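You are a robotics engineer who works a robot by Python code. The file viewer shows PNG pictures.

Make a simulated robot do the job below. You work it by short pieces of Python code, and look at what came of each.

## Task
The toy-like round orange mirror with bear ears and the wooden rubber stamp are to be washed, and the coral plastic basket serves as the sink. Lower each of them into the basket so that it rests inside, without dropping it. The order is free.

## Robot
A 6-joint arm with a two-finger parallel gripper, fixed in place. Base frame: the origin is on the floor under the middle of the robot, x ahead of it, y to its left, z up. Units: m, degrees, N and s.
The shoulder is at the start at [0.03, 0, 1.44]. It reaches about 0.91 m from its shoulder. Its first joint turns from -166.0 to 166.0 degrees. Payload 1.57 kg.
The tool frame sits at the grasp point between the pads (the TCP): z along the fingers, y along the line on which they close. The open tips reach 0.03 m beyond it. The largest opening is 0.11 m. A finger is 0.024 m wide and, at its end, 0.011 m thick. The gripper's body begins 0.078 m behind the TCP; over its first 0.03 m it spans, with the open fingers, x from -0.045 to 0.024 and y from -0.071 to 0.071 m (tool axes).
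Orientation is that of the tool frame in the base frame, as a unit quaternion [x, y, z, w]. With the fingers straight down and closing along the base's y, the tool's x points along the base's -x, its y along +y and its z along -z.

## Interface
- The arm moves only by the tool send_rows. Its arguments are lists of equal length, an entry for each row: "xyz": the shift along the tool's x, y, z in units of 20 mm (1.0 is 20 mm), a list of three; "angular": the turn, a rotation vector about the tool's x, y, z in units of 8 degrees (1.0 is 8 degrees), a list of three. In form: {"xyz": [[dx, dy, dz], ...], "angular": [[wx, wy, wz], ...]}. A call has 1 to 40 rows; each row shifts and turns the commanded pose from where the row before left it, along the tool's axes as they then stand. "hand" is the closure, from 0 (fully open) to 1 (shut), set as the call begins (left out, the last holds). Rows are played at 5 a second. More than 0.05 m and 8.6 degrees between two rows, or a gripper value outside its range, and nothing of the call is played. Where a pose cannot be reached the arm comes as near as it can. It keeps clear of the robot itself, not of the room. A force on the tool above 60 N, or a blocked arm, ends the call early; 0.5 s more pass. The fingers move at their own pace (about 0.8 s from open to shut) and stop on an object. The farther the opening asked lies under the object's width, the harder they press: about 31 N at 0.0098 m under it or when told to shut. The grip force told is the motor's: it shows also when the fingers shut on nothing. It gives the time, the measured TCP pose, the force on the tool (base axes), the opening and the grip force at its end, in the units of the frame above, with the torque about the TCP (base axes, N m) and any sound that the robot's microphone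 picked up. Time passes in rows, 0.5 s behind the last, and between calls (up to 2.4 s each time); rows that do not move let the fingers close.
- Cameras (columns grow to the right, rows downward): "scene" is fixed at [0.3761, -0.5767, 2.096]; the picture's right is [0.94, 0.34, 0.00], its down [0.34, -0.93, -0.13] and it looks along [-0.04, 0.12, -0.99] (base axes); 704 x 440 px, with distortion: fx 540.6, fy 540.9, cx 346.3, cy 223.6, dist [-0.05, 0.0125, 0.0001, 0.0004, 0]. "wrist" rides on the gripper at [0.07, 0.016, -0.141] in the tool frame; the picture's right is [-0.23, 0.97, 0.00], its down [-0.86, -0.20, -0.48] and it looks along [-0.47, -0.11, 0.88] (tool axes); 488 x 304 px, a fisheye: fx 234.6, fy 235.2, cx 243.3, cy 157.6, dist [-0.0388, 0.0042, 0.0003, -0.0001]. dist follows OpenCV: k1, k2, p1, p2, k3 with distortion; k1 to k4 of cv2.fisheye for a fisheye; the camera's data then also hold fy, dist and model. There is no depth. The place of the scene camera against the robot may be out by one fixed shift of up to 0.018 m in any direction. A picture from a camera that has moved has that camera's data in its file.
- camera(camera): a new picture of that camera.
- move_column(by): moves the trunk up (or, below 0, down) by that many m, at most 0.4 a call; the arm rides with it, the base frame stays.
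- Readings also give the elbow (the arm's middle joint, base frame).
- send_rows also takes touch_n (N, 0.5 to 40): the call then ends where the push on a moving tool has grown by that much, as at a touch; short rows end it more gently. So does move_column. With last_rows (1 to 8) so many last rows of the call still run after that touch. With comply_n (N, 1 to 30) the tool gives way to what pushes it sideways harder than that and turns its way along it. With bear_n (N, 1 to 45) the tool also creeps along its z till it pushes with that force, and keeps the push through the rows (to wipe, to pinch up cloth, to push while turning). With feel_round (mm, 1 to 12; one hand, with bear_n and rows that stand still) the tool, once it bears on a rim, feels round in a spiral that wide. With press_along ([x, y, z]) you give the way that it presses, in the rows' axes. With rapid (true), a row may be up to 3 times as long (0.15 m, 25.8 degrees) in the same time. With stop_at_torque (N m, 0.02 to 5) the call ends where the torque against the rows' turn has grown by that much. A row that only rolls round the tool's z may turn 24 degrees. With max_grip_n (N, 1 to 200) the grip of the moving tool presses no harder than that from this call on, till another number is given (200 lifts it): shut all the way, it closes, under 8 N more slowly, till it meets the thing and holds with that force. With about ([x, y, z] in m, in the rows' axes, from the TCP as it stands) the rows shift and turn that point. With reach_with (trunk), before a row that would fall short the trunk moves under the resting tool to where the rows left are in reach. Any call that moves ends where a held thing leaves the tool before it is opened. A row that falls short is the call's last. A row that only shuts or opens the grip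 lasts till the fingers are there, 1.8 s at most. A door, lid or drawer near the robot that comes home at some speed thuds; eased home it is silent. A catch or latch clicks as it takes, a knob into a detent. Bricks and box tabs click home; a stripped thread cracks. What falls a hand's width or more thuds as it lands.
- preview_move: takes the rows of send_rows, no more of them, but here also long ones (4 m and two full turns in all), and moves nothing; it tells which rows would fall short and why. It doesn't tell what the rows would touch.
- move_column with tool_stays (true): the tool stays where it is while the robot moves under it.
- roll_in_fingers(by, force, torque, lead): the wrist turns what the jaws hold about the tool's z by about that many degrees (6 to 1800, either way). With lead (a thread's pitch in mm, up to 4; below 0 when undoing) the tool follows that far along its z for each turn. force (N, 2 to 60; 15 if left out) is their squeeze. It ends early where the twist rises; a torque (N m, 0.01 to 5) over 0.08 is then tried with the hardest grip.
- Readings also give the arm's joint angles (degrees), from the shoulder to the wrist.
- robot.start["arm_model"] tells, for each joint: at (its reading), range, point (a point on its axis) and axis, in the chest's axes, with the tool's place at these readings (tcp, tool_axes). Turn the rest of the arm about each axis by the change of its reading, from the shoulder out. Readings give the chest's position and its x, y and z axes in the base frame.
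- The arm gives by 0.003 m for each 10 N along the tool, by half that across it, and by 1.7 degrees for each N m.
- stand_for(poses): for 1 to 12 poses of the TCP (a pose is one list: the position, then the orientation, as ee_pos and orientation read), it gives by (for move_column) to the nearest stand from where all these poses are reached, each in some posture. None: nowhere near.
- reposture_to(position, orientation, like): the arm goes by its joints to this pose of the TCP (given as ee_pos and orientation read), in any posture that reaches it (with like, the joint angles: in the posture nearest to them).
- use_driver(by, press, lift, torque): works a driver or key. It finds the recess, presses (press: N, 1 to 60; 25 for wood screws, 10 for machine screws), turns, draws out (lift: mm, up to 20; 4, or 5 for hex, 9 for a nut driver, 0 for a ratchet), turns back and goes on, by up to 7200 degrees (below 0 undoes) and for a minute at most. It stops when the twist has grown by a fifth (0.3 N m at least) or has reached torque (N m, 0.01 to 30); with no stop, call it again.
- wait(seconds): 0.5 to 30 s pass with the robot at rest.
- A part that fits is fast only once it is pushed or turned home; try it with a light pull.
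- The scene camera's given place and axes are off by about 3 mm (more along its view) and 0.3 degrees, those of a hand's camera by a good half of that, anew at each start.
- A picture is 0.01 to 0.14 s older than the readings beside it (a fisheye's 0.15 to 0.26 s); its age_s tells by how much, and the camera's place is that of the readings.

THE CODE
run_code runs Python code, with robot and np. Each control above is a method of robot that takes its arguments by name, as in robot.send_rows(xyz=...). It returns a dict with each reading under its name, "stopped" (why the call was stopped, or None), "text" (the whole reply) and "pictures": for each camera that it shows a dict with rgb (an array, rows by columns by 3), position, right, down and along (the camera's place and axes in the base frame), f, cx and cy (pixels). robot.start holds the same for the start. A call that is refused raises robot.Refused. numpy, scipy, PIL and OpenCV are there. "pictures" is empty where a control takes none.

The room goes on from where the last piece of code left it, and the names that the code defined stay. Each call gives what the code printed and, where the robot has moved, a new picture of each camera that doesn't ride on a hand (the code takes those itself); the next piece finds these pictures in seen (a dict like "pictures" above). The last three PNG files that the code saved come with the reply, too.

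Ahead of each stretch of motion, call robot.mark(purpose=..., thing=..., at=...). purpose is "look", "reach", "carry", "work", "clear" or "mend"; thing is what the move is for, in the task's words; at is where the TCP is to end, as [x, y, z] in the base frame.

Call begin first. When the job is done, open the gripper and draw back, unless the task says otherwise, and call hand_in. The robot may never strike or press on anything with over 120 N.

Request:
begin()

```text
The code runs in /workdir/runs/start0.
clock: 0.0
ee_pos: [-0.0625, -0.49, 1.3587]
orientation: [0.0, 1.0, 0.001, 0.0]
ft_force: [0.4, -0.9, -0.1]
wrist_torque: [-0.02, -0.01, 0.01]
grip_width: 0.11
finger_force: 0.1
joint angles: [100.7, 29.6, 0.0, 88.8, -20.1, 72.5, -120.8]
elbow: [-0.0067, -0.1986, 1.7183]
trunk travel left (down, up): [-0.433, 0.157]
chest position: [-0.0012, 0.0006, 1.4405]
chest axes: [[1.0, 0.0, 0.0], [0.0, 1.0, 0.0], [0.0, 0.0, 1.0]]
at 0 s; pictures: scene
```

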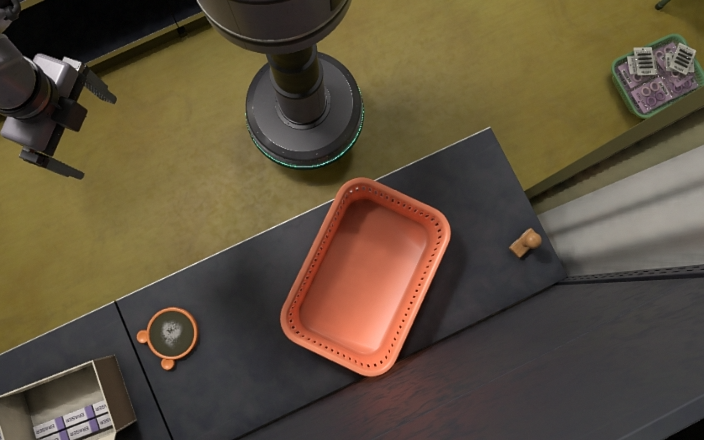

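```python
from PIL import Image
import cv2
print({k:v for k,v in robot.start.items() if k not in('pictures',)})
s=robot.camera(camera='scene'); 
p=s['pictures']['scene']
print({k:v for k,v in p.items() if k!='rgb'})
w=robot.camera(camera='wrist')['pictures']['wrist']
print({k:v for k,v in w.items() if k!='rgb'})
Image.fromarray(p['rgb']).resize((1408,880),Image.LANCZOS).save('s.png')
Image.fromarray(w['rgb']).resize((976,608),Image.LANCZOS).save('w.png')
```

```text
{'stopped': None, 'text': 'clock: 0.0\nee_pos: [-0.0625, -0.49, 1.3587]\norientation: [0.0, 1.0, 0.001, 0.0]\nft_force: [0.4, -0.9, -0.1]\nwrist_torque: [-0.02, -0.01, 0.01]\ngrip_width: 0.11\nfinger_force: 0.1\njoint angles: [100.7, 29.6, 0.0, 88.8, -20.1, 72.5, -120.8]\nelbow: [-0.0067, -0.1986, 1.7183]\ntrunk travel left (down, up): [-0.433, 0.157]\nchest position: [-0.0012, 0.0006, 1.4405]\nchest axes: [[1.0, 0.0, 0.0], [0.0, 1.0, 0.0], [0.0, 0.0, 1.0]]', 'clock': 0.0, 'ee_pos': [-0.0625, -0.49, 1.3587], 'orientation': [0.0, 1.0, 0.001, 0.0], 'ft_force': [0.4, -0.9, -0.1], 'wrist_torque': [-0.02, -0.01, 0.01], 'grip_width': 0.11, 'finger_force': 0.1, 'joint angles': [100.7, 29.6, 0.0, 88.8, -20.1, 72.5, -120.8], 'elbow': [-0.0067, -0.1986, 1.7183], 'trunk travel left (down, up)': [-0.433, 0.157], 'chest position': [-0.0012, 0.0006, 1.4405], 'chest axes': [[1.0, 0.0, 0.0], [0.0, 1.0, 0.0], [0.0, 0.0, 1.0]], 'arm_model': {'at': [100.68, 29.61, 0.0, 88.83, -20.12, 72.45, -120.8], 'range': [[-164.0, 164.0], [-84.0, 118.0], [0.0, 0.0], [2.0, 147.0], [-164.0, 164.0], [-164.0, 164.0], [-172.0, 172.0]], 'point': [[0.03, 0.0, -0.1619], [0.03, 0.0, 0.0], [0.0206, -0.05, 0.0895], [-0.0073, -0.1978, 0.2804], [-0.027, -0.3025, 0.2642], [-0.0621, -0.4886, 0.1616], [-0.0621, -0.4886, 0.0916]], 'axis': [[0.0, 0.0, -1.0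], [0.9827, -0.1853, 0.0], [0.0, 0.0, 0.0], [0.9827, -0.1853, 0.0], [-0.1629, -0.8641, -0.4763], [0.7438, -0.4434, -0.5002], [0.0, 0.0, -1.0]], 'slides': [False, False, False, False, False, False, False], 'tcp': [-0.0621, -0.4886, -0.0814], 'tool_axes': [[-1.0, 0.0, 0.0], [0.0, 1.0, 0.0], [0.0, 0.0, -1.0]]}}
{'position': array([ 0.3761, -0.5767,  2.096 ]), 'right': array([0.9393, 0.3432, 0.    ]), 'down': array([ 0.3404, -0.9317, -0.1267]), 'along': array([-0.0435,  0.119 , -0.9919]), 'f': 540.6, 'cx': 346.3, 'cy': 223.6, 'fy': 540.9, 'dist': array([-0.05  ,  0.0125,  0.0001,  0.0004,  0.    ]), 'model': 'radial', 'age_s': 0.102}
{'position': array([-0.1322, -0.4725,  1.4997]), 'right': array([0.2265, 0.974 , 0.0013]), 'down': array([ 0.8548, -0.1995,  0.479 ]), 'along': array([ 0.4668, -0.1073, -0.8778]), 'f': 234.6, 'cx': 243.3, 'cy': 157.6, 'fy': 235.2, 'dist': array([-0.0388,  0.0042,  0.0003, -0.0001]), 'model': 'fisheye', 'age_s': 0.229}
at 0 s; pictures: s.png, w.png
```

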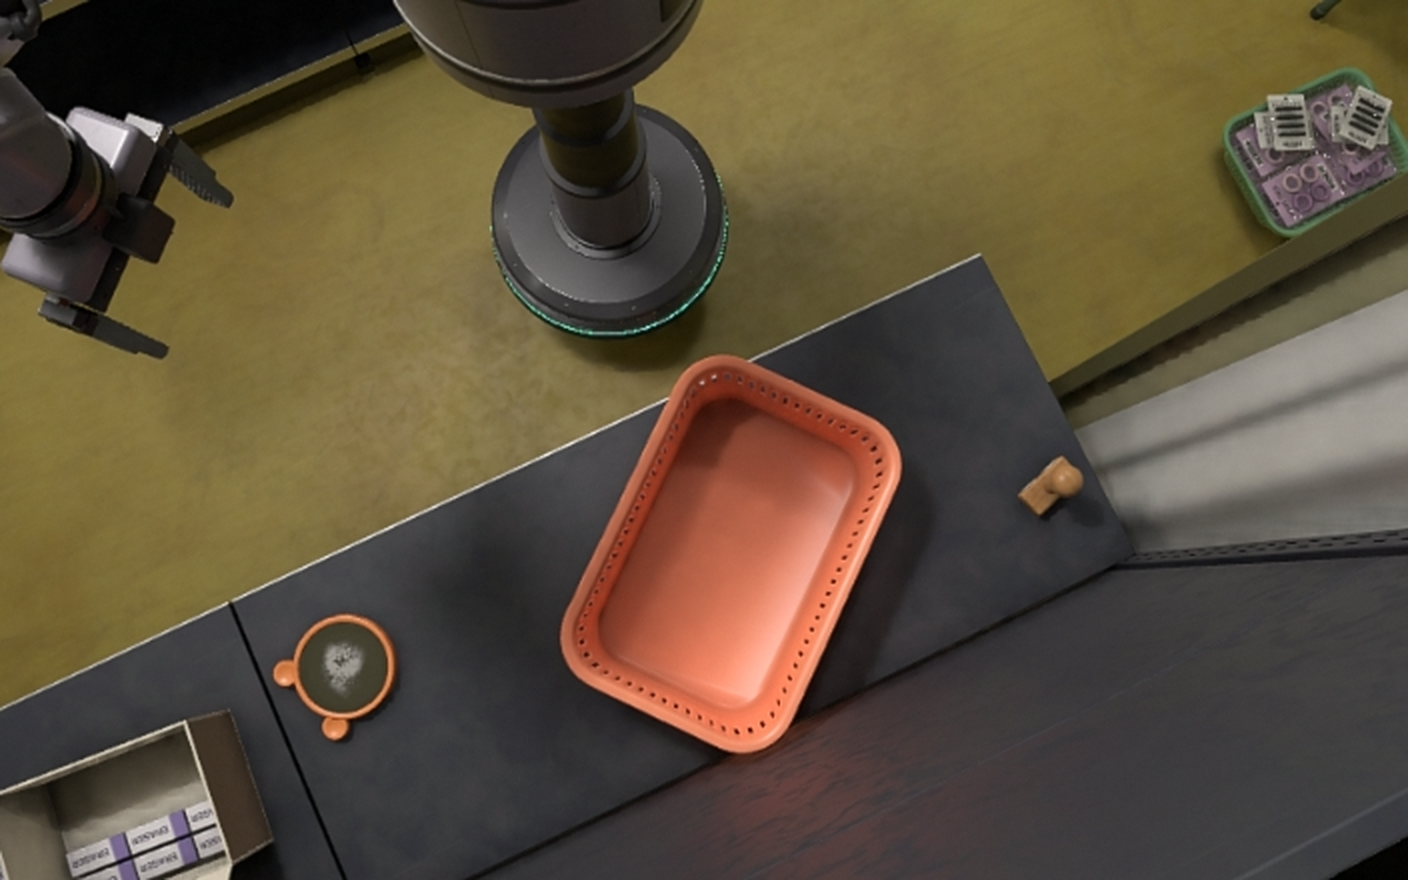

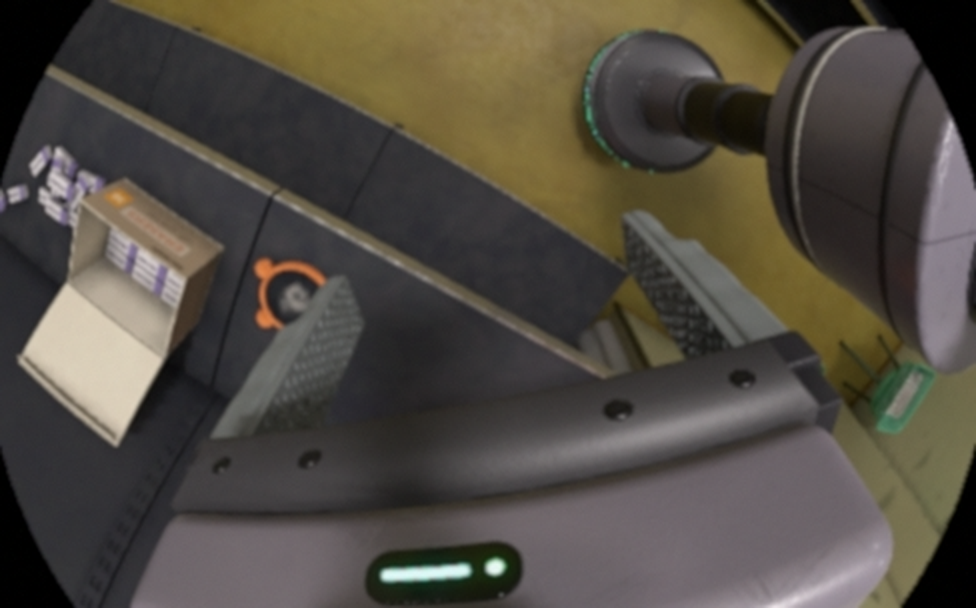

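```python
from scipy.spatial.transform import Rotation as Rot
def ray(c,uv):
    K=np.array([[c['f'],0,c['cx']],[0,c['fy'],c['cy']],[0,0,1.]])
    pt=np.array(uv,float).reshape(1,1,2)
    if c['model']=='fisheye': n=cv2.fisheye.undistortPoints(pt,K,np.array(c['dist'],float)).ravel()
    else: n=cv2.undistortPoints(pt,K,np.array(c['dist'],float)).ravel()
    d=n[0]*np.array(c['right'])+n[1]*np.array(c['down'])+np.array(c['along'])
    return np.array(c['position'],float),d/np.linalg.norm(d)
def proj(c,P):
    P=np.atleast_2d(np.array(P,float))-np.array(c['position'])
    Q=np.stack([P@np.array(c[k]) for k in('right','down','along')],1)
    K=np.array([[c['f'],0,c['cx']],[0,c['fy'],c['cy']],[0,0,1.]])
    if c['model']=='fisheye': uv,_=cv2.fisheye.projectPoints(Q.reshape(-1,1,3),np.zeros(3),np.zeros(3),K,np.array(c['dist'],float))
    else: uv,_=cv2.projectPoints(Q,np.zeros(3),np.zeros(3),K,np.array(c['dist'],float))
    return uv.reshape(-1,2)
def onz(c,uv,z):
    o,d=ray(c,uv); return o+d*(z-o[2])/d[2]
def tri(*pairs):
    A=np.zeros((3,3));b=np.zeros(3);R=[ray(c,uv) for c,uv in pairs]
    for o,d in R:
        M=np.eye(3)-np.outer(d,d);A+=M;b+=M@o
    P=np.linalg.solve(A,b)
    return P,[np.linalg.norm(np.cross(P-o,d)) for o,d in R]
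def crop(c,box,k,name):
    im=Image.fromarray(c['rgb']).crop(box); im.resize((im.width*k,im.height*k),Image.BICUBIC).save(name)
np.set_printoptions(precision=4,suppress=True)
S0=p;W0=w
crop(S0,(100,280,220,390),8,'a.png'); crop(W0,(100,80,200,180),8,'b.png'); crop(S0,(490,210,570,290),10,'c.png')
print(tri((S0,(115.5,300.5)),(W0,(139,95))))
print(tri((S0,(143,336.5)),(W0,(131.5,134))))
print(tri((S0,(167.5,363.5)),(W0,(132,159))))
```

```text
(array([-0.078 , -0.761 ,  0.9468]), [np.float64(0.0011359008154682509), np.float64(0.001135900815468349)])
(array([ 0.0125, -0.8074,  0.9726]), [np.float64(0.002163553228218568), np.float64(0.002163553228218871)])
(array([ 0.0815, -0.8393,  0.9742]), [np.float64(0.0017032637366120673), np.float64(0.001703263736611759)])
at 0 s; pictures: a.png, b.png, c.png
```

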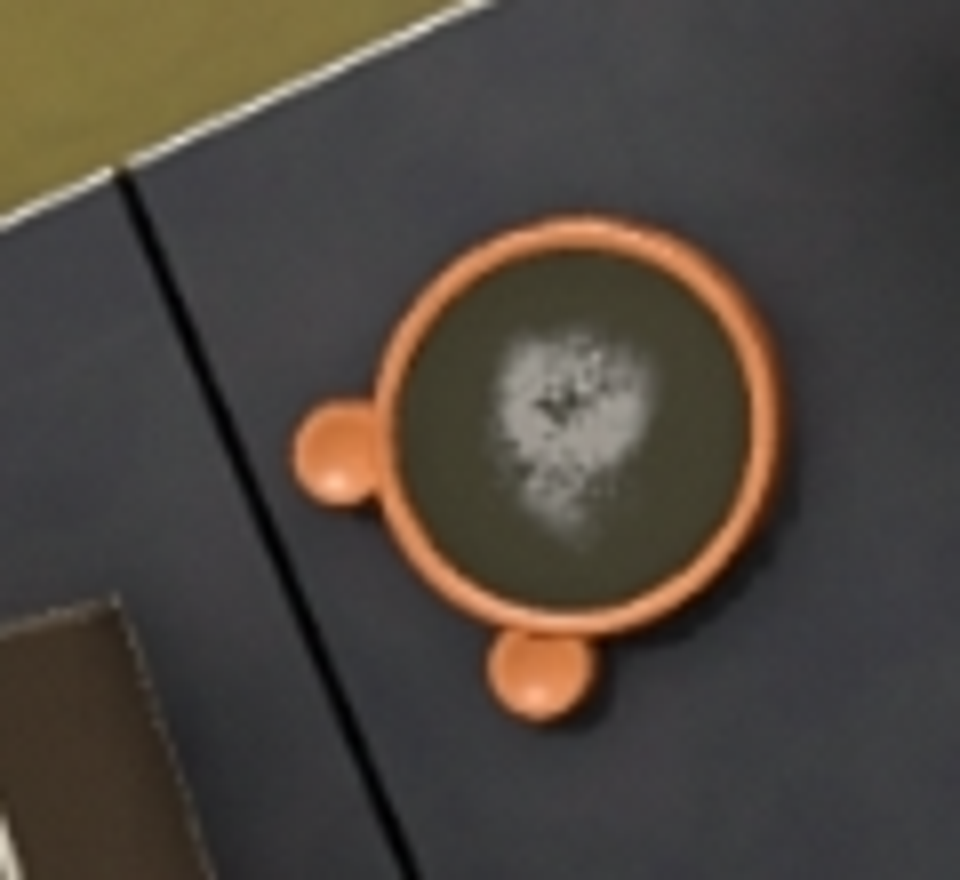

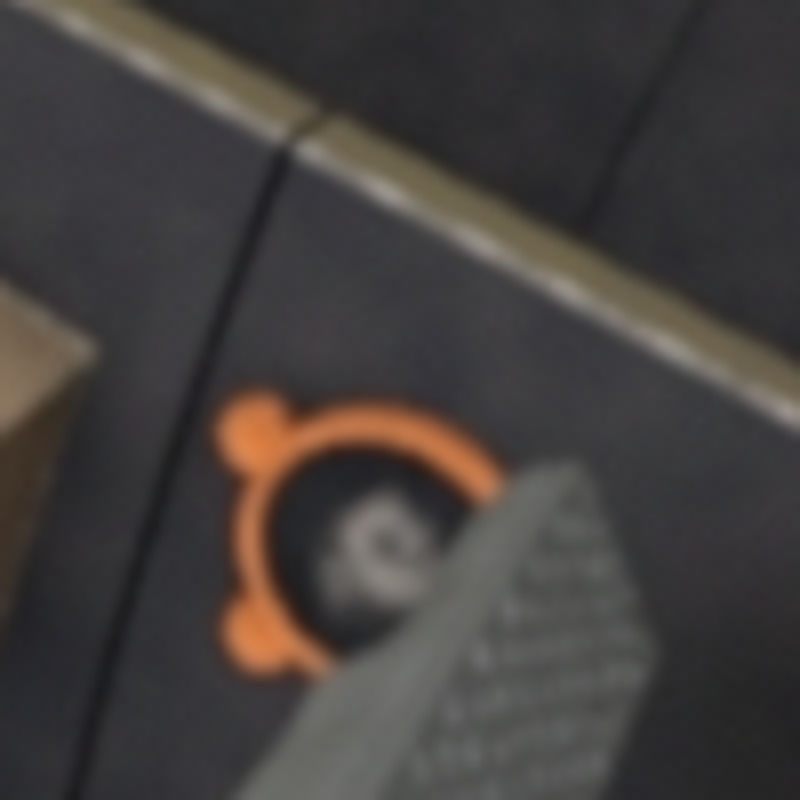

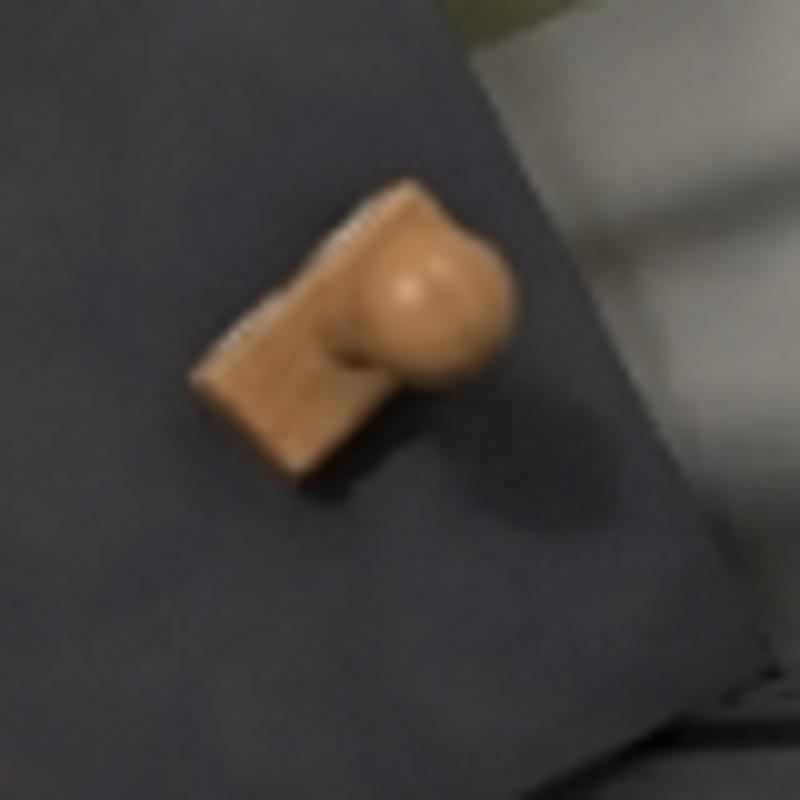

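```python
def cp(box,k,uv): return (box[0]+uv[0]/k-.5,box[1]+uv[1]/k-.5)
sa=lambda u,v:cp((100,280),8,(u,v)); wb=lambda u,v:cp((100,80),8,(u,v))
print(tri((S0,sa(122,172)),(W0,wb(291,143))))
print(tri((S0,sa(345,452)),(W0,wb(257,430))))
print(tri((S0,sa(541,668)),(W0,wb(262,635))))
for z in (0.95,0.97):
    print('z',z)
    for n,uv in dict(mc=sa(577,425),ml=sa(374,425),mr=sa(782,425),mt=sa(580,214),mb=sa(575,637),e1=sa(345,452),e2=sa(541,668),shelf_fl=(115.5,300.5),shelf_fr=(490,127),shelf_br=(567,277),shelf_bl=(236,439),
        st1=(490+19.2,210+37.5),st2=(490+29.5,210+48),st3=(490+41,210+18),knob=(490+43.5,210+30.5),boxb=(136,420),b_in=(364,274)).items():
        print(n,onz(S0,uv,z))
for z in (1.03,1.08):
    for uv in [(358,177),(451,230),(374,376),(280,320),(115,356),(94,360)]: print(z,uv,onz(S0,uv,z))
crop(S0,(260,160,480,390),4,'a.png')
Image.fromarray((255*(S0['rgb']/255.)**0.55).astype('uint8')).resize((1408,880),Image.LANCZOS).save('s.png')
Image.fromarray((255*(W0['rgb']/255.)**0.55).astype('uint8')).resize((1464,912),Image.LANCZOS).save('w.png')
```

```text
(array([-0.0751, -0.7622,  0.9611]), [np.float64(0.0013025949045113248), np.float64(0.0013025949045112003)])
(array([ 0.011 , -0.807 ,  0.9713]), [np.float64(0.0021315725692109275), np.float64(0.0021315725692108603)])
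(array([ 0.0809, -0.8382,  0.975 ]), [np.float64(0.0013213617338826923), np.float64(0.001321361733882776)])
z 0.95
mc [ 0.0606 -0.7815  0.95  ]
ml [ 0.0101 -0.8004  0.95  ]
mr [ 0.1114 -0.7626  0.95  ]
mt [ 0.0407 -0.7304  0.95  ]
mb [ 0.0806 -0.8323  0.95  ]
e1 [ 0.0055 -0.8095  0.95  ]
e2 [ 0.0751 -0.8428  0.95  ]
shelf_fl [-0.0775 -0.7615  0.95  ]
shelf_fr [ 0.5491 -0.1299  0.95  ]
shelf_br [ 0.8062 -0.3856  0.95  ]
shelf_bl [ 0.266  -0.9354  0.95  ]
st1 [ 0.67   -0.3682  0.95  ]
st2 [ 0.6977 -0.3819  0.95  ]
st3 [ 0.7015 -0.3121  0.95  ]
knob [ 0.7147 -0.3359  0.95  ]
boxb [ 0.0574 -0.9733  0.95  ]
b_in [ 0.3978 -0.5272  0.95  ]
z 0.97
mc [ 0.0661 -0.778   0.97  ]
ml [ 0.0164 -0.7965  0.97  ]
mr [ 0.116  -0.7594  0.97  ]
mt [ 0.0465 -0.7277  0.97  ]
mb [ 0.0857 -0.8279  0.97  ]
e1 [ 0.012  -0.8055  0.97  ]
e2 [ 0.0804 -0.8382  0.97  ]
shelf_fl [-0.0696 -0.7582  0.97  ]
shelf_fr [ 0.546  -0.1377  0.97  ]
shelf_br [ 0.7986 -0.3889  0.97  ]
shelf_bl [ 0.2679 -0.9291  0.97  ]
st1 [ 0.6649 -0.3718  0.97  ]
st2 [ 0.6921 -0.3853  0.97  ]
st3 [ 0.6958 -0.3167  0.97  ]
knob [ 0.7088 -0.3401  0.97  ]
boxb [ 0.063  -0.9664  0.97  ]
b_in [ 0.3974 -0.528   0.97  ]
1.03 (358, 177) [ 0.319  -0.3521  1.03  ]
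1.03 (451, 230) [ 0.5293 -0.3894  1.03  ]
1.03 (374, 376) [ 0.4809 -0.7083  1.03  ]
1.03 (280, 320) [ 0.2729 -0.6709  1.03  ]
1.03 (115, 356) [-0.0052 -0.848   1.03  ]
1.03 (94, 360) [-0.0413 -0.8698  1.03  ]
1.08 (358, 177) [ 0.3217 -0.3626  1.08  ]
1.08 (451, 230) [ 0.5221 -0.3982  1.08  ]
1.08 (374, 376) [ 0.476  -0.7021  1.08  ]
1.08 (280, 320) [ 0.2778 -0.6665  1.08  ]
1.08 (115, 356) [ 0.0127 -0.8353  1.08  ]
1.08 (94, 360) [-0.0217 -0.8561  1.08  ]
at 0 s; pictures: a.png, s.png, w.png
```

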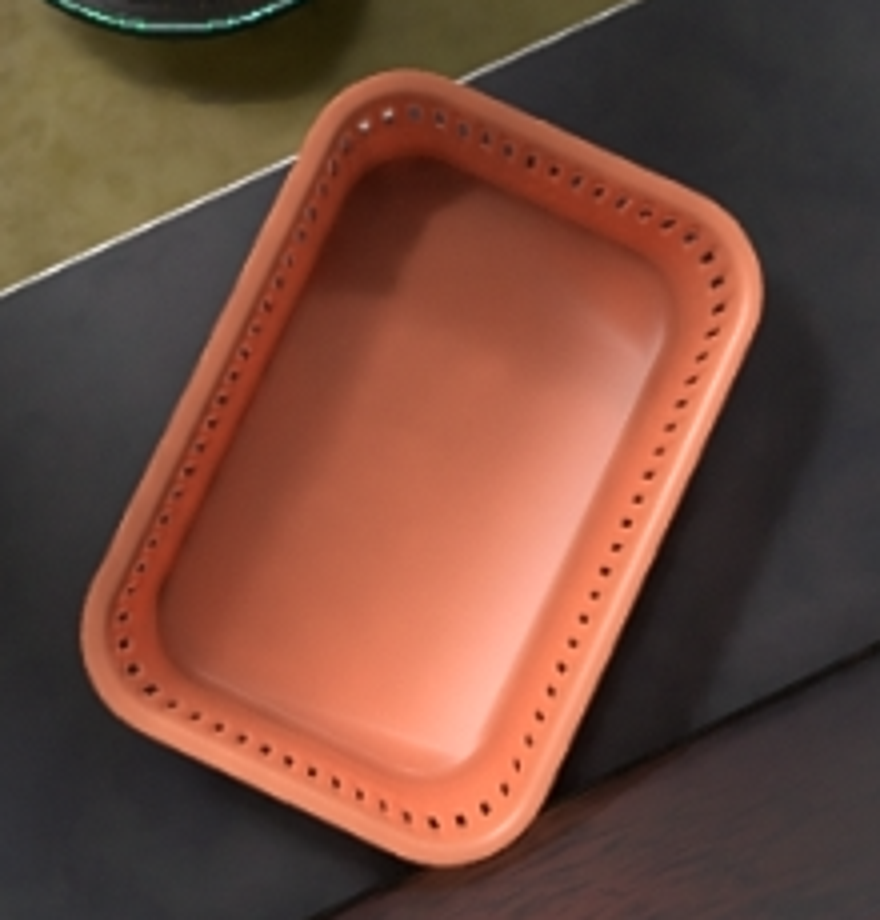

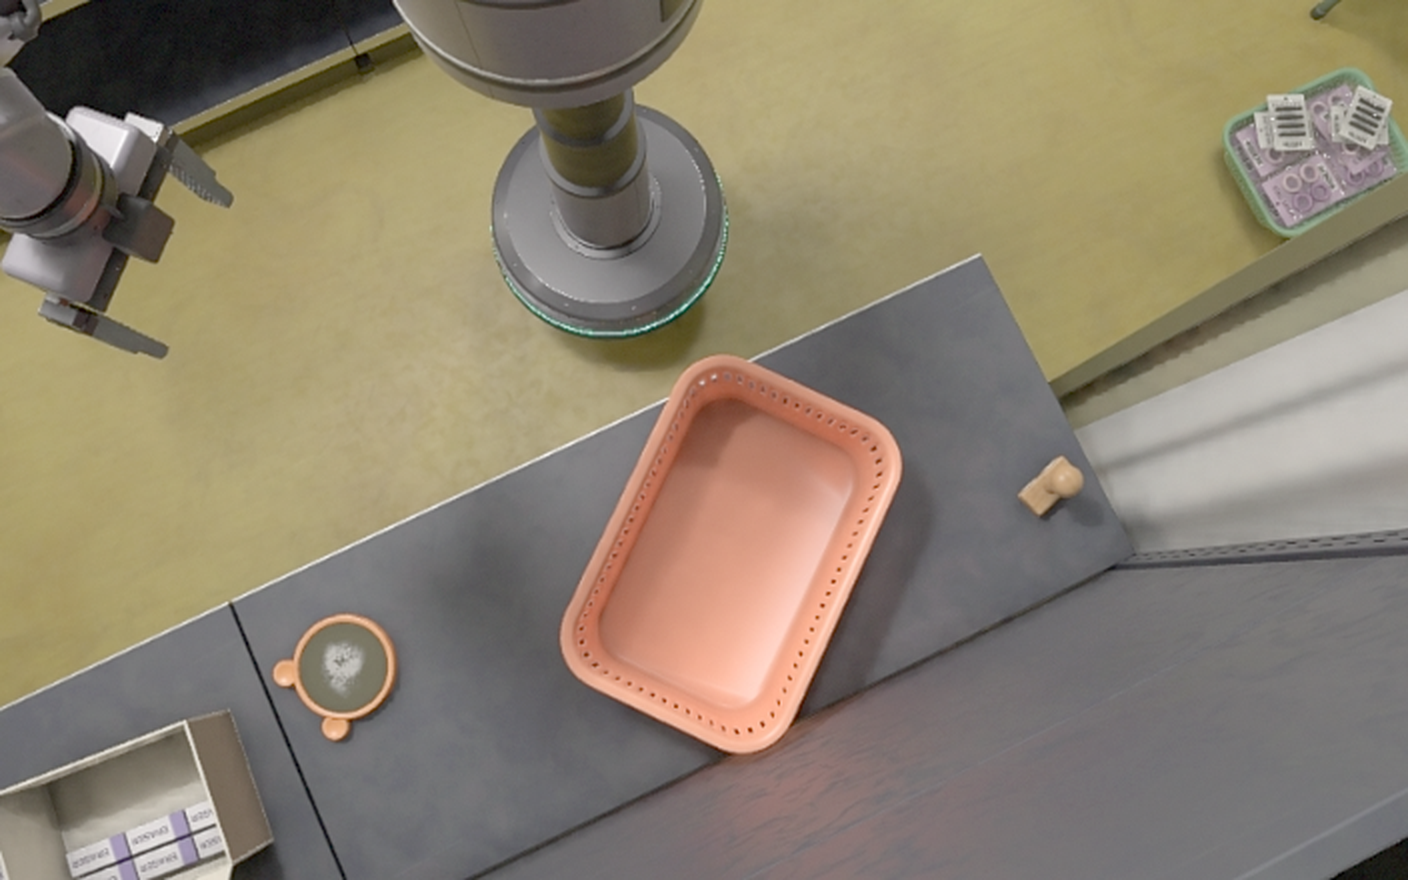

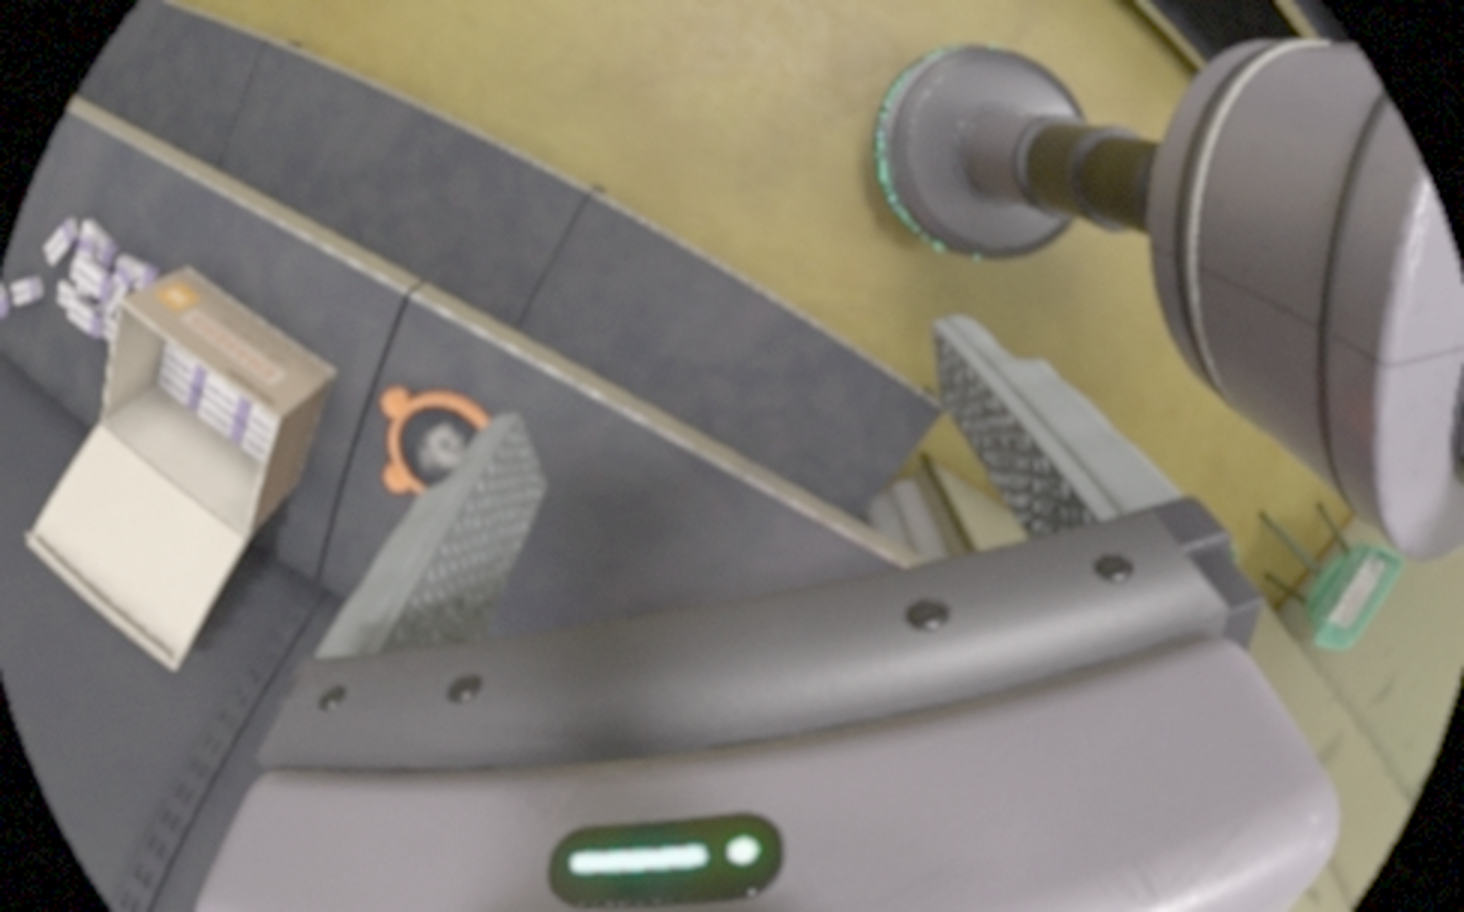

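```python
from scipy.optimize import least_squares
AM=robot.start['arm_model']
def fk(q,cz=1.4405,allp=False):
    R=np.eye(3);t=np.zeros(3);pts=[]
    for i in range(7):
        a=np.array(AM['axis'][i]);p=np.array(AM['point'][i])
        pts.append(R@p+t+[0,0,cz])
        if np.linalg.norm(a)<.5: continue
        Ri=Rot.from_rotvec(a/np.linalg.norm(a)*np.radians(q[i]-AM['at'][i])).as_matrix()
        t=t+R@(p-Ri@p);R=R@Ri
    P=R@np.array(AM['tcp'])+t+[0,0,cz]; M=R@np.array(AM['tool_axes']).T
    return (P,M,pts) if allp else (P,M)
def ik(P,M,cz,q0):
    idx=[0,1,3,4,5,6]
    def f(x):
        q=np.zeros(7);q[idx]=x;p,m=fk(q,cz)
        return np.r_[(p-P)*5,Rot.from_matrix(m@M.T).as_rotvec()]
    r=least_squares(f,np.array(q0,float)[idx]);q=np.zeros(7);q[idx]=r.x
    return q,np.linalg.norm(r.fun)
def ori(az,tilt):
    a,t=np.radians([az,tilt]);f=np.array([np.cos(a),np.sin(a),0]);u=np.array([0,0,1.])
    z=f*np.sin(t)-u*np.cos(t);x=f*np.cos(t)+u*np.sin(t)
    return np.stack([x,np.cross(z,x),z],1)
q0=np.array(AM['at'])
for e in (2,10,20,30,40,50,60):
    q=q0.copy();q[3]=e;_,_,pts=fk(q,allp=True);print(e,np.linalg.norm(pts[5]-pts[1]))
np.set_printoptions(precision=3,suppress=True,linewidth=150)
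for cz in (1.24,1.17):
  for az in (-105,-115,-125):
    for tilt in (30,35,40,45):
        M=ori(az,tilt);tip=np.array([0.066,-0.778,0.97]);P=tip-M[:,2]*0.026
        q,e=ik(P,M,cz,[85,60,0,40,-10,60,-165])
        print(cz,az,tilt,q.round(0),round(e,4),robot.stand_for(poses=[list(P)+list(Rot.from_matrix(M).as_quat())])['text'][:100])
```

```text
2 0.6611916562561815
10 0.6638673087975294
20 0.662670764028132
30 0.6564388821821853
40 0.6452193225013105
50 0.6290979112051032
60 0.6081980286329981
1.24 -105 30 [  84.   77.    0.   34.  -29.   49. -162.] 0.0 by: None
1.24 -105 35 [  83.   72.    0.   46.  -34.   36. -149.] 0.0 by: None
1.24 -105 40 [  82.   70.    0.   55.  -46.   26. -131.] 0.0 by: -0.2
1.24 -105 45 [  82.   68.    0.   61.  121.  -21. -275.] 0.0 by: -0.2
1.24 -115 30 [  82.   85.    0.   16.  -37.   63. -156.] 0.0 by: None
1.24 -115 35 [  81.   76.    0.   38.  -42.   46. -139.] 0.0 by: None
1.24 -115 40 [  80.   73.    0.   47.  -53.   38. -123.] 0.0 by: None
1.24 -115 45 [  79.   72.    0.   54.  -68.   33. -105.] 0.0 by: -0.2
1.24 -125 30 [  81.   87.    0.   13.  -43.   68. -146.] 0.0481 by: None
1.24 -125 35 [  79.   88.    0.   13.  -48.   66. -141.] 0.0041 by: None
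1.24 -125 40 [  78.   80.    0.   33.  -55.   53. -123.] 0.0 by: None
1.24 -125 45 [  77.   77.    0.   41.  -66.   48. -109.] 0.0 by: None
1.17 -105 30 [  84.   71.    0.   34.  -29.   56. -167.] 0.0 by: None
1.17 -105 35 [  83.   65.    0.   47.  -32.   42. -155.] 0.0 by: None
1.17 -105 40 [  82.   62.    0.   56.  -41.   32. -141.] 0.0 by: -0.2
1.17 -105 45 [  82.   61.    0.   63.  -57.   24. -120.] 0.0 by: -0.2
1.17 -115 30 [  82.   79.    0.   17.  -38.   70. -160.] 0.0 by: None
1.17 -115 35 [  81.   69.    0.   39.  -41.   52. -145.] 0.0 by: None
1.17 -115 40 [  80.   66.    0.   49.  -49.   43. -131.] 0.0 by: None
1.17 -115 45 [  79.   64.    0.   56.  -61.   37. -115.] 0.0 by: -0.2
1.17 -125 30 [  80.   81.    0.   13.  -44.   75. -151.] 0.0464 by: None
1.17 -125 35 [  79.   80.    0.   16.  -48.   71. -145.] 0.0 by: None
1.17 -125 40 [  78.   72.    0.   36.  -54.   57. -128.] 0.0 by: None
1.17 -125 45 [  77.   70.    0.   44.  -63.   51. -116.] 0.0 by: None
at 0 s; pictures: scene
```

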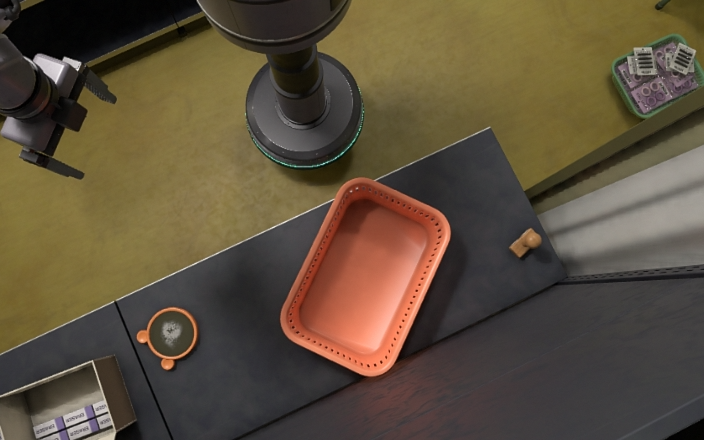

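```python
from scipy.spatial.transform import Slerp
def pose(P,M): return [float(v) for v in P]+[float(v) for v in Rot.from_matrix(M).as_quat()]
def rows_from(P0,M0,poses):
    xyz=[];ang=[]
    for P,M in poses:
        xyz.append((M0.T@(P-P0)/0.02).tolist()); ang.append((np.degrees(Rot.from_matrix(M0.T@M).as_rotvec())/8).tolist()); P0,M0=P,M
    return xyz,ang
Pc=np.array(robot.start['ee_pos']);Mc=Rot.from_quat(robot.start['orientation']).as_matrix()
for az,tilt in[(-105,33),(-105,36),(-105,40),(-110,38)]:
    M=ori(az,tilt);P=np.array([0.066,-0.778,0.97])-M[:,2]*0.026
    x,a=rows_from(Pc,Mc,[(P,M)]);print(az,tilt,robot.preview_move(xyz=x,angular=a)['text'])
for nm,P,azs,ts in [('stamp',[0.688,-0.347,1.03],(-29,-45,-55),(25,30,35,40)),('bm',[0.398,-0.56,0.99],(-75,-93),(38,)),('bmhi',[0.398,-0.56,1.15],(-75,-93),(38,)),('bs',[0.41,-0.45,1.03],(-60,-75,-90),(30,35))]:
  for az in azs:
    for t in ts:
        M=ori(az,t);q,e=ik(np.array(P),M,1.22,[-np.degrees(np.arctan2(P[1],P[0])),60,0,50,-30,50,-150])
        print(nm,az,t,q.round(0),round(e,4),robot.stand_for(poses=[pose(P,M)])['text'])
```

```text
-105 33 would fall short: row 1 (row 1: the arm is stretched; short by 0.033 m and 6.0 degrees; the last pose is in reach with the trunk moved by -0.1 m; with reach_with the robot looks for a place from which the rows are in reach)
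-105 36 would fall short: row 1 (row 1: the arm is stretched; short by 0.021 m and 4.0 degrees; the last pose is in reach with the trunk moved by -0.05 m; with reach_with the robot looks for a place from which the rows are in reach)
-105 40 would fall short: row 1 (row 1: the arm is stretched; short by 0.008 m and 1.0 degrees; the last pose is in reach with the trunk moved by -0.05 m; with reach_with the robot looks for a place from which the rows are in reach)
-110 38 would fall short: row 1 (row 1: the arm is stretched; short by 0.023 m and 4.0 degrees; the last pose is in reach with the trunk moved by -0.05 m; with reach_with the robot looks for a place from which the rows are in reach)
stamp -29 25 [  28.   67.    0.   42.  -15.   53. -192.] 0.0 by: None
stamp -29 30 [  28.   63.    0.   53.  -11.   40. -188.] 0.0 by: -0.2
stamp -29 35 [  28.   60.    0.   62.   -9.   28. -184.] 0.0 by: -0.3
stamp -29 40 [  27.   58.    0.   68.   -8.   16. -179.] 0.0 by: -0.1
stamp -45 25 [  25.   69.    0.   39.  -26.   58. -170.] 0.0 by: None
stamp -45 30 [  25.   64.    0.   50.  -28.   45. -161.] 0.0 by: -0.2
stamp -45 35 [  24.   61.    0.   58.  -33.   34. -150.] 0.0 by: -0.2
stamp -45 40 [  23.   59.    0.   65.  -45.   26. -133.] 0.0 by: -0.2
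stamp -55 25 [  24.   72.    0.   32.  -33.   65. -160.] 0.0 by: None
stamp -55 30 [  23.   67.    0.   44.  -36.   52. -149.] 0.0 by: None
stamp -55 35 [  22.   64.    0.   53.  -42.   43. -137.] 0.0 by: -0.2
stamp -55 40 [  21.   62.    0.   60.  -53.   36. -123.] 0.0 by: -0.2
bm -75 38 [ 52.  53.   0.  86. -75.  17. -95.] 0.0 by: -0.2
bm -93 38 [ 48.  56.   0.  78. -69.  35. -94.] 0.0 by: -0.2
bmhi -75 38 [  52.   38.    0.   83.  -40.   32. -141.] 0.0 by: -0.1
bmhi -93 38 [  48.   42.    0.   75.  -54.   49. -122.] 0.0 by: -0.1
bs -60 30 [  47.   39.    0.  103.  -38.   13. -138.] 0.0 by: 0.0
bs -60 35 [ 47.  38.   0. 107. -86.   9. -87.] 0.0 by: 0.0
bs -75 30 [  44.   40.    0.  100.  -54.   24. -112.] 0.0 by: 0.0
bs -75 35 [ 43.  40.   0. 103. -77.  22. -88.] 0.0 by: 0.0
bs -90 30 [  41.   43.    0.   94.  -56.   36. -101.] 0.0 by: -0.1
bs -90 35 [ 39.  43.   0.  97. -70.  35. -87.] 0.0 by: 0.0
at 0 s; pictures: scene
```

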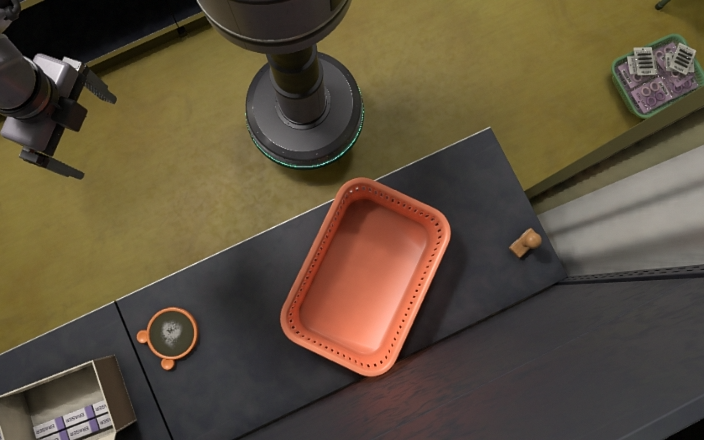

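```python
from scipy.interpolate import CubicSpline, PchipInterpolator
Mg=ori(-107,35); Ppre=np.array([0.066,-0.778,0.97])-Mg[:,2]*0.026+np.array([0.006,0.02,0.075])
robot.mark(purpose='reach',thing='orange mirror with bear ears',at=Ppre.tolist())
r=robot.move_column(by=-0.18);print(r['text'])
W1=robot.camera(camera='wrist')['pictures']['wrist']
Pc=np.array(r['ee_pos']);Mc=Rot.from_quat(r['orientation']).as_matrix();last=r
def plan(way,step=0.03,astep=6.,nmin=2):
    Ps=np.array([Pc]+[np.array(w[0],float) for w in way]);Ms=Rot.from_matrix(np.array([Mc]+[w[1] for w in way]))
    d=np.maximum(np.linalg.norm(np.diff(Ps,axis=0),axis=1)/step,np.degrees((Ms[1:]*Ms[:-1].inv()).magnitude())/astep)+1e-6
    s=np.r_[0,np.cumsum(d)];n=max(nmin,int(np.ceil(s[-1]*1.2)))
    v=np.minimum(1,np.minimum(np.arange(n)+1,n-np.arange(n))/3.);u=np.minimum(np.cumsum(v)/v.sum()*s[-1],s[-1])
    sp=PchipInterpolator(s,Ps);sl=Slerp(s,Ms)
    return [(sp(t),sl(t).as_matrix()) for t in u]
def check(poses,show=True):
    x,a=rows_from(Pc,Mc,poses);print(len(x),'rows',robot.preview_move(xyz=x,angular=a)['text'])
    q=np.array(last['joint angles'])
    for P,M in poses:
        q,e=ik(P,M,last['chest position'][2],q)
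        if show: print(P,q.round(0),round(e,3))
def go(poses,**k):
    global Pc,Mc,last
    x,a=rows_from(Pc,Mc,poses);r=robot.send_rows(xyz=x,angular=a,**k);last=r
    if r['stopped']: Pc=np.array(r['ee_pos']);Mc=Rot.from_quat(r['orientation']).as_matrix()
    else: Pc,Mc=np.array(poses[-1][0]),poses[-1][1]
    print(r['text']);print('aim',poses[-1][0],'ang err',np.degrees((Rot.from_quat(r['orientation'])*Rot.from_matrix(poses[-1][1]).inv()).as_rotvec()));return r
pl=plan([(Ppre,Mg)]);check(pl)
Image.fromarray(W1['rgb']).resize((1464,912),Image.LANCZOS).save('w.png')
```

```text
clock: 2.8
ee_pos: [-0.0624, -0.4887, 1.1781]
orientation: [0.0, 1.0, 0.001, 0.0]
ft_force: [-0.2, 0.6, 0.2]
wrist_torque: [-0.01, 0.01, 0.02]
grip_width: 0.11
finger_force: 0.0
joint angles: [100.7, 29.6, 0.0, 88.8, -20.1, 72.5, -120.9]
elbow: [-0.0055, -0.1993, 1.5418]
trunk travel left (down, up): [-0.253, 0.337]
chest position: [-0.0003, -0.0009, 1.2602]
chest axes: [[1.0, 0.0, 0.0], [0.0, 1.0, 0.0001], [0.0, -0.0001, 1.0]]
16 rows every row is in reach
[-0.059 -0.495  1.175] [ 100.   30.    0.   88.  -21.   72. -121.] 0.0
[-0.052 -0.507  1.17 ] [  98.   32.    0.   87.  -21.   70. -122.] 0.0
[-0.043 -0.525  1.162] [  96.   33.    0.   86.  -23.   67. -122.] 0.0
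[-0.033 -0.543  1.154] [  94.   35.    0.   84.  -24.   64. -123.] 0.0
[-0.023 -0.562  1.146] [  92.   37.    0.   83.  -25.   61. -124.] 0.0
[-0.013 -0.58   1.138] [  91.   39.    0.   81.  -27.   59. -125.] 0.0
[-0.003 -0.598  1.13 ] [  89.   41.    0.   79.  -28.   56. -126.] 0.0
[ 0.007 -0.616  1.122] [  88.   44.    0.   77.  -30.   53. -128.] 0.0
[ 0.017 -0.634  1.114] [  87.   46.    0.   75.  -31.   51. -129.] 0.0
[ 0.027 -0.653  1.106] [  85.   48.    0.   73.  -33.   48. -131.] 0.0
[ 0.037 -0.671  1.098] [  84.   51.    0.   70.  -34.   46. -133.] 0.0
[ 0.047 -0.689  1.09 ] [  84.   54.    0.   67.  -35.   43. -135.] 0.0
[ 0.057 -0.707  1.082] [  83.   56.    0.   64.  -36.   41. -138.] 0.0
[ 0.066 -0.726  1.074] [  82.   59.    0.   60.  -37.   39. -141.] 0.0
[ 0.073 -0.738  1.069] [  82.   61.    0.   58.  -37.   38. -143.] 0.0
[ 0.076 -0.744  1.066] [  82.   63.    0.   56.  -37.   37. -145.] 0.0
at 3 s; pictures: scene, w.png
```

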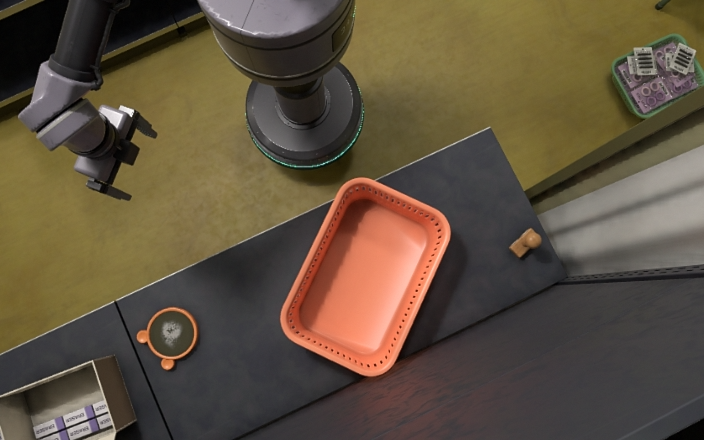

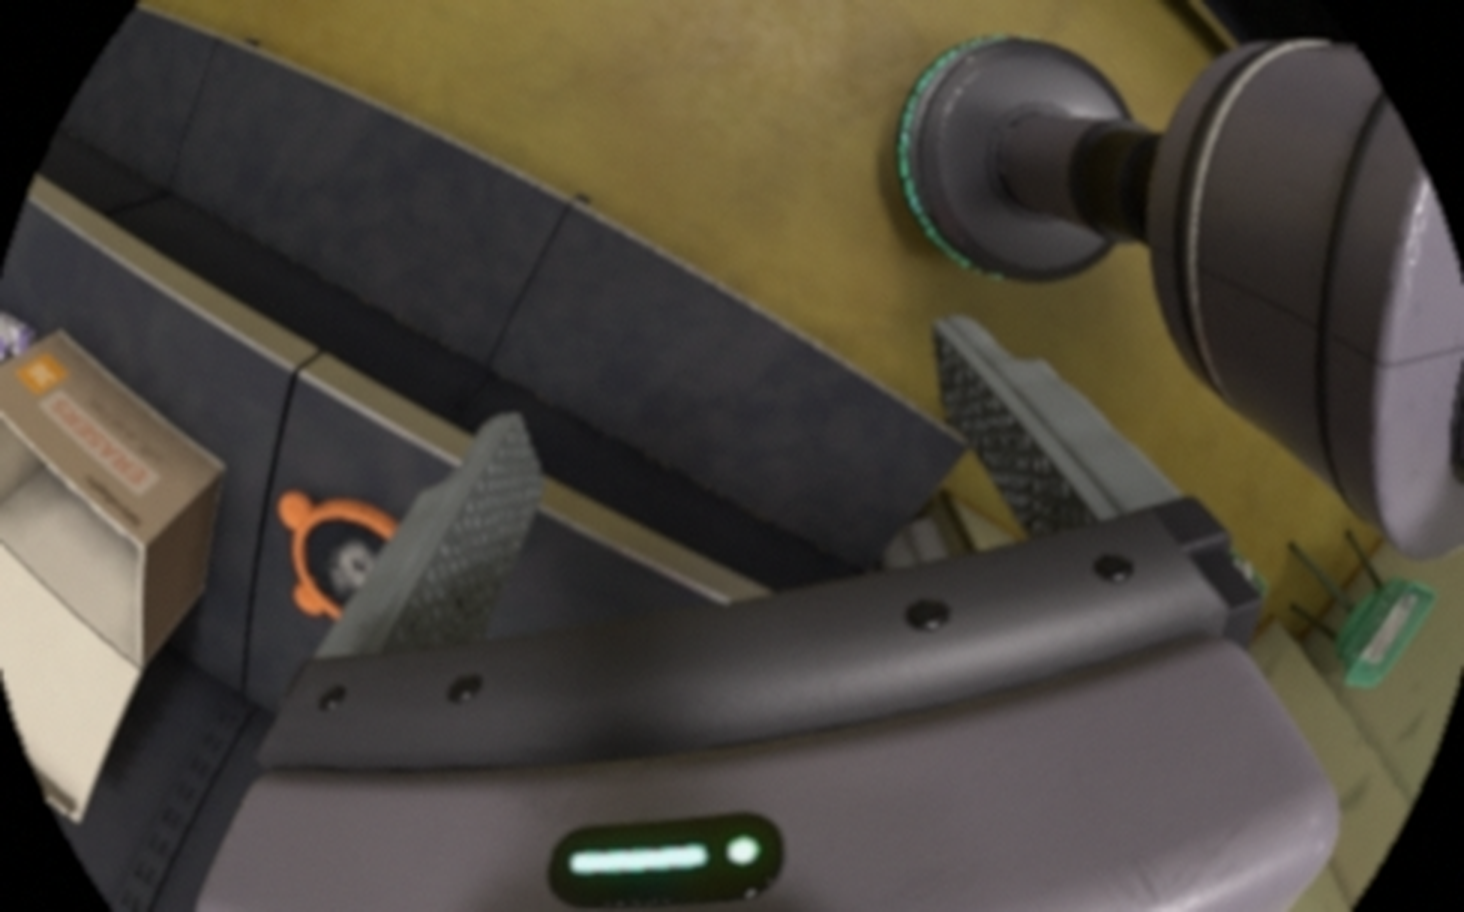

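```python
w3=lambda u,v:(u/3-.5,v/3-.5)
np.set_printoptions(precision=4,suppress=True,linewidth=150)
a=tri((S0,sa(122,172)),(W0,wb(291,143)),(W1,w3(299,368)));print(a)
print(tri((W0,wb(291,143)),(W1,w3(299,368))))
e=tri((S0,sa(345,452)),(W0,wb(257,430)),(W1,w3(295,510)));print(e)
print(tri((S0,sa(541,668)),(W0,wb(262,635)),(W1,w3(309,600))))
bc=tri((S0,(94,360)),(W0,w3(281,415)),(W1,w3(142,545)));print('box top corner',bc)
print('box bottom corner',tri((S0,sa(118,597)),(W0,w3(336,372)),(W1,w3(224,467))))
assert e[0][2]<0.99 and bc[0][1]<-0.81
r=go(pl,hand=0)
W2=robot.camera(camera='wrist')['pictures']['wrist']
Image.fromarray(W2['rgb']).resize((1464,912),Image.LANCZOS).save('w.png')
```

```text
(array([-0.0759, -0.7627,  0.9618]), [np.float64(0.0023077430842456566), np.float64(0.00037022032163082727), np.float64(0.0020186624635401807)])
(array([-0.077 , -0.7613,  0.9654]), [np.float64(0.0007967930246479917), np.float64(0.0007967930246479602)])
(array([ 0.0106, -0.8069,  0.9753]), [np.float64(0.0037329914506872017), np.float64(0.0016369548492254089), np.float64(0.0031520047812080244)])
(array([ 0.0803, -0.838 ,  0.9789]), [np.float64(0.0028856680954850215), np.float64(0.0016213779793830705), np.float64(0.0031027248493928072)])
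box top corner (array([-0.0322, -0.8621,  1.0676]), [np.float64(0.005570415529028373), np.float64(0.0031428313733953264), np.float64(0.005309559719018383)])
box bottom corner (array([-0.0325, -0.8622,  0.9692]), [np.float64(0.0028651032133542565), np.float64(0.0010916536157374562), np.float64(0.002827194346426351)])
clock: 6.6
ee_pos: [0.076, -0.7446, 1.0676]
orientation: [-0.566, 0.767, -0.181, -0.241]
ft_force: [0.5, -0.8, -0.3]
wrist_torque: [0.02, 0.01, -0.02]
grip_width: 0.11
finger_force: 0.2
joint angles: [82.0, 62.6, 0.0, 56.0, -36.4, 36.8, -145.0]
elbow: [0.0723, -0.3178, 1.3857]
joints allow a turn about the tool's z of: [310.0, -20.0]
trunk travel left (down, up): [-0.253, 0.337]
chest position: [-0.0003, -0.0008, 1.2601]
chest axes: [[1.0, 0.0, 0.0], [0.0, 1.0, 0.0], [0.0, 0.0, 1.0]]
aim [ 0.0764 -0.7437  1.0663] ang err [-0.169  -0.2385 -0.0623]
at 7 s; pictures: scene, w.png
```

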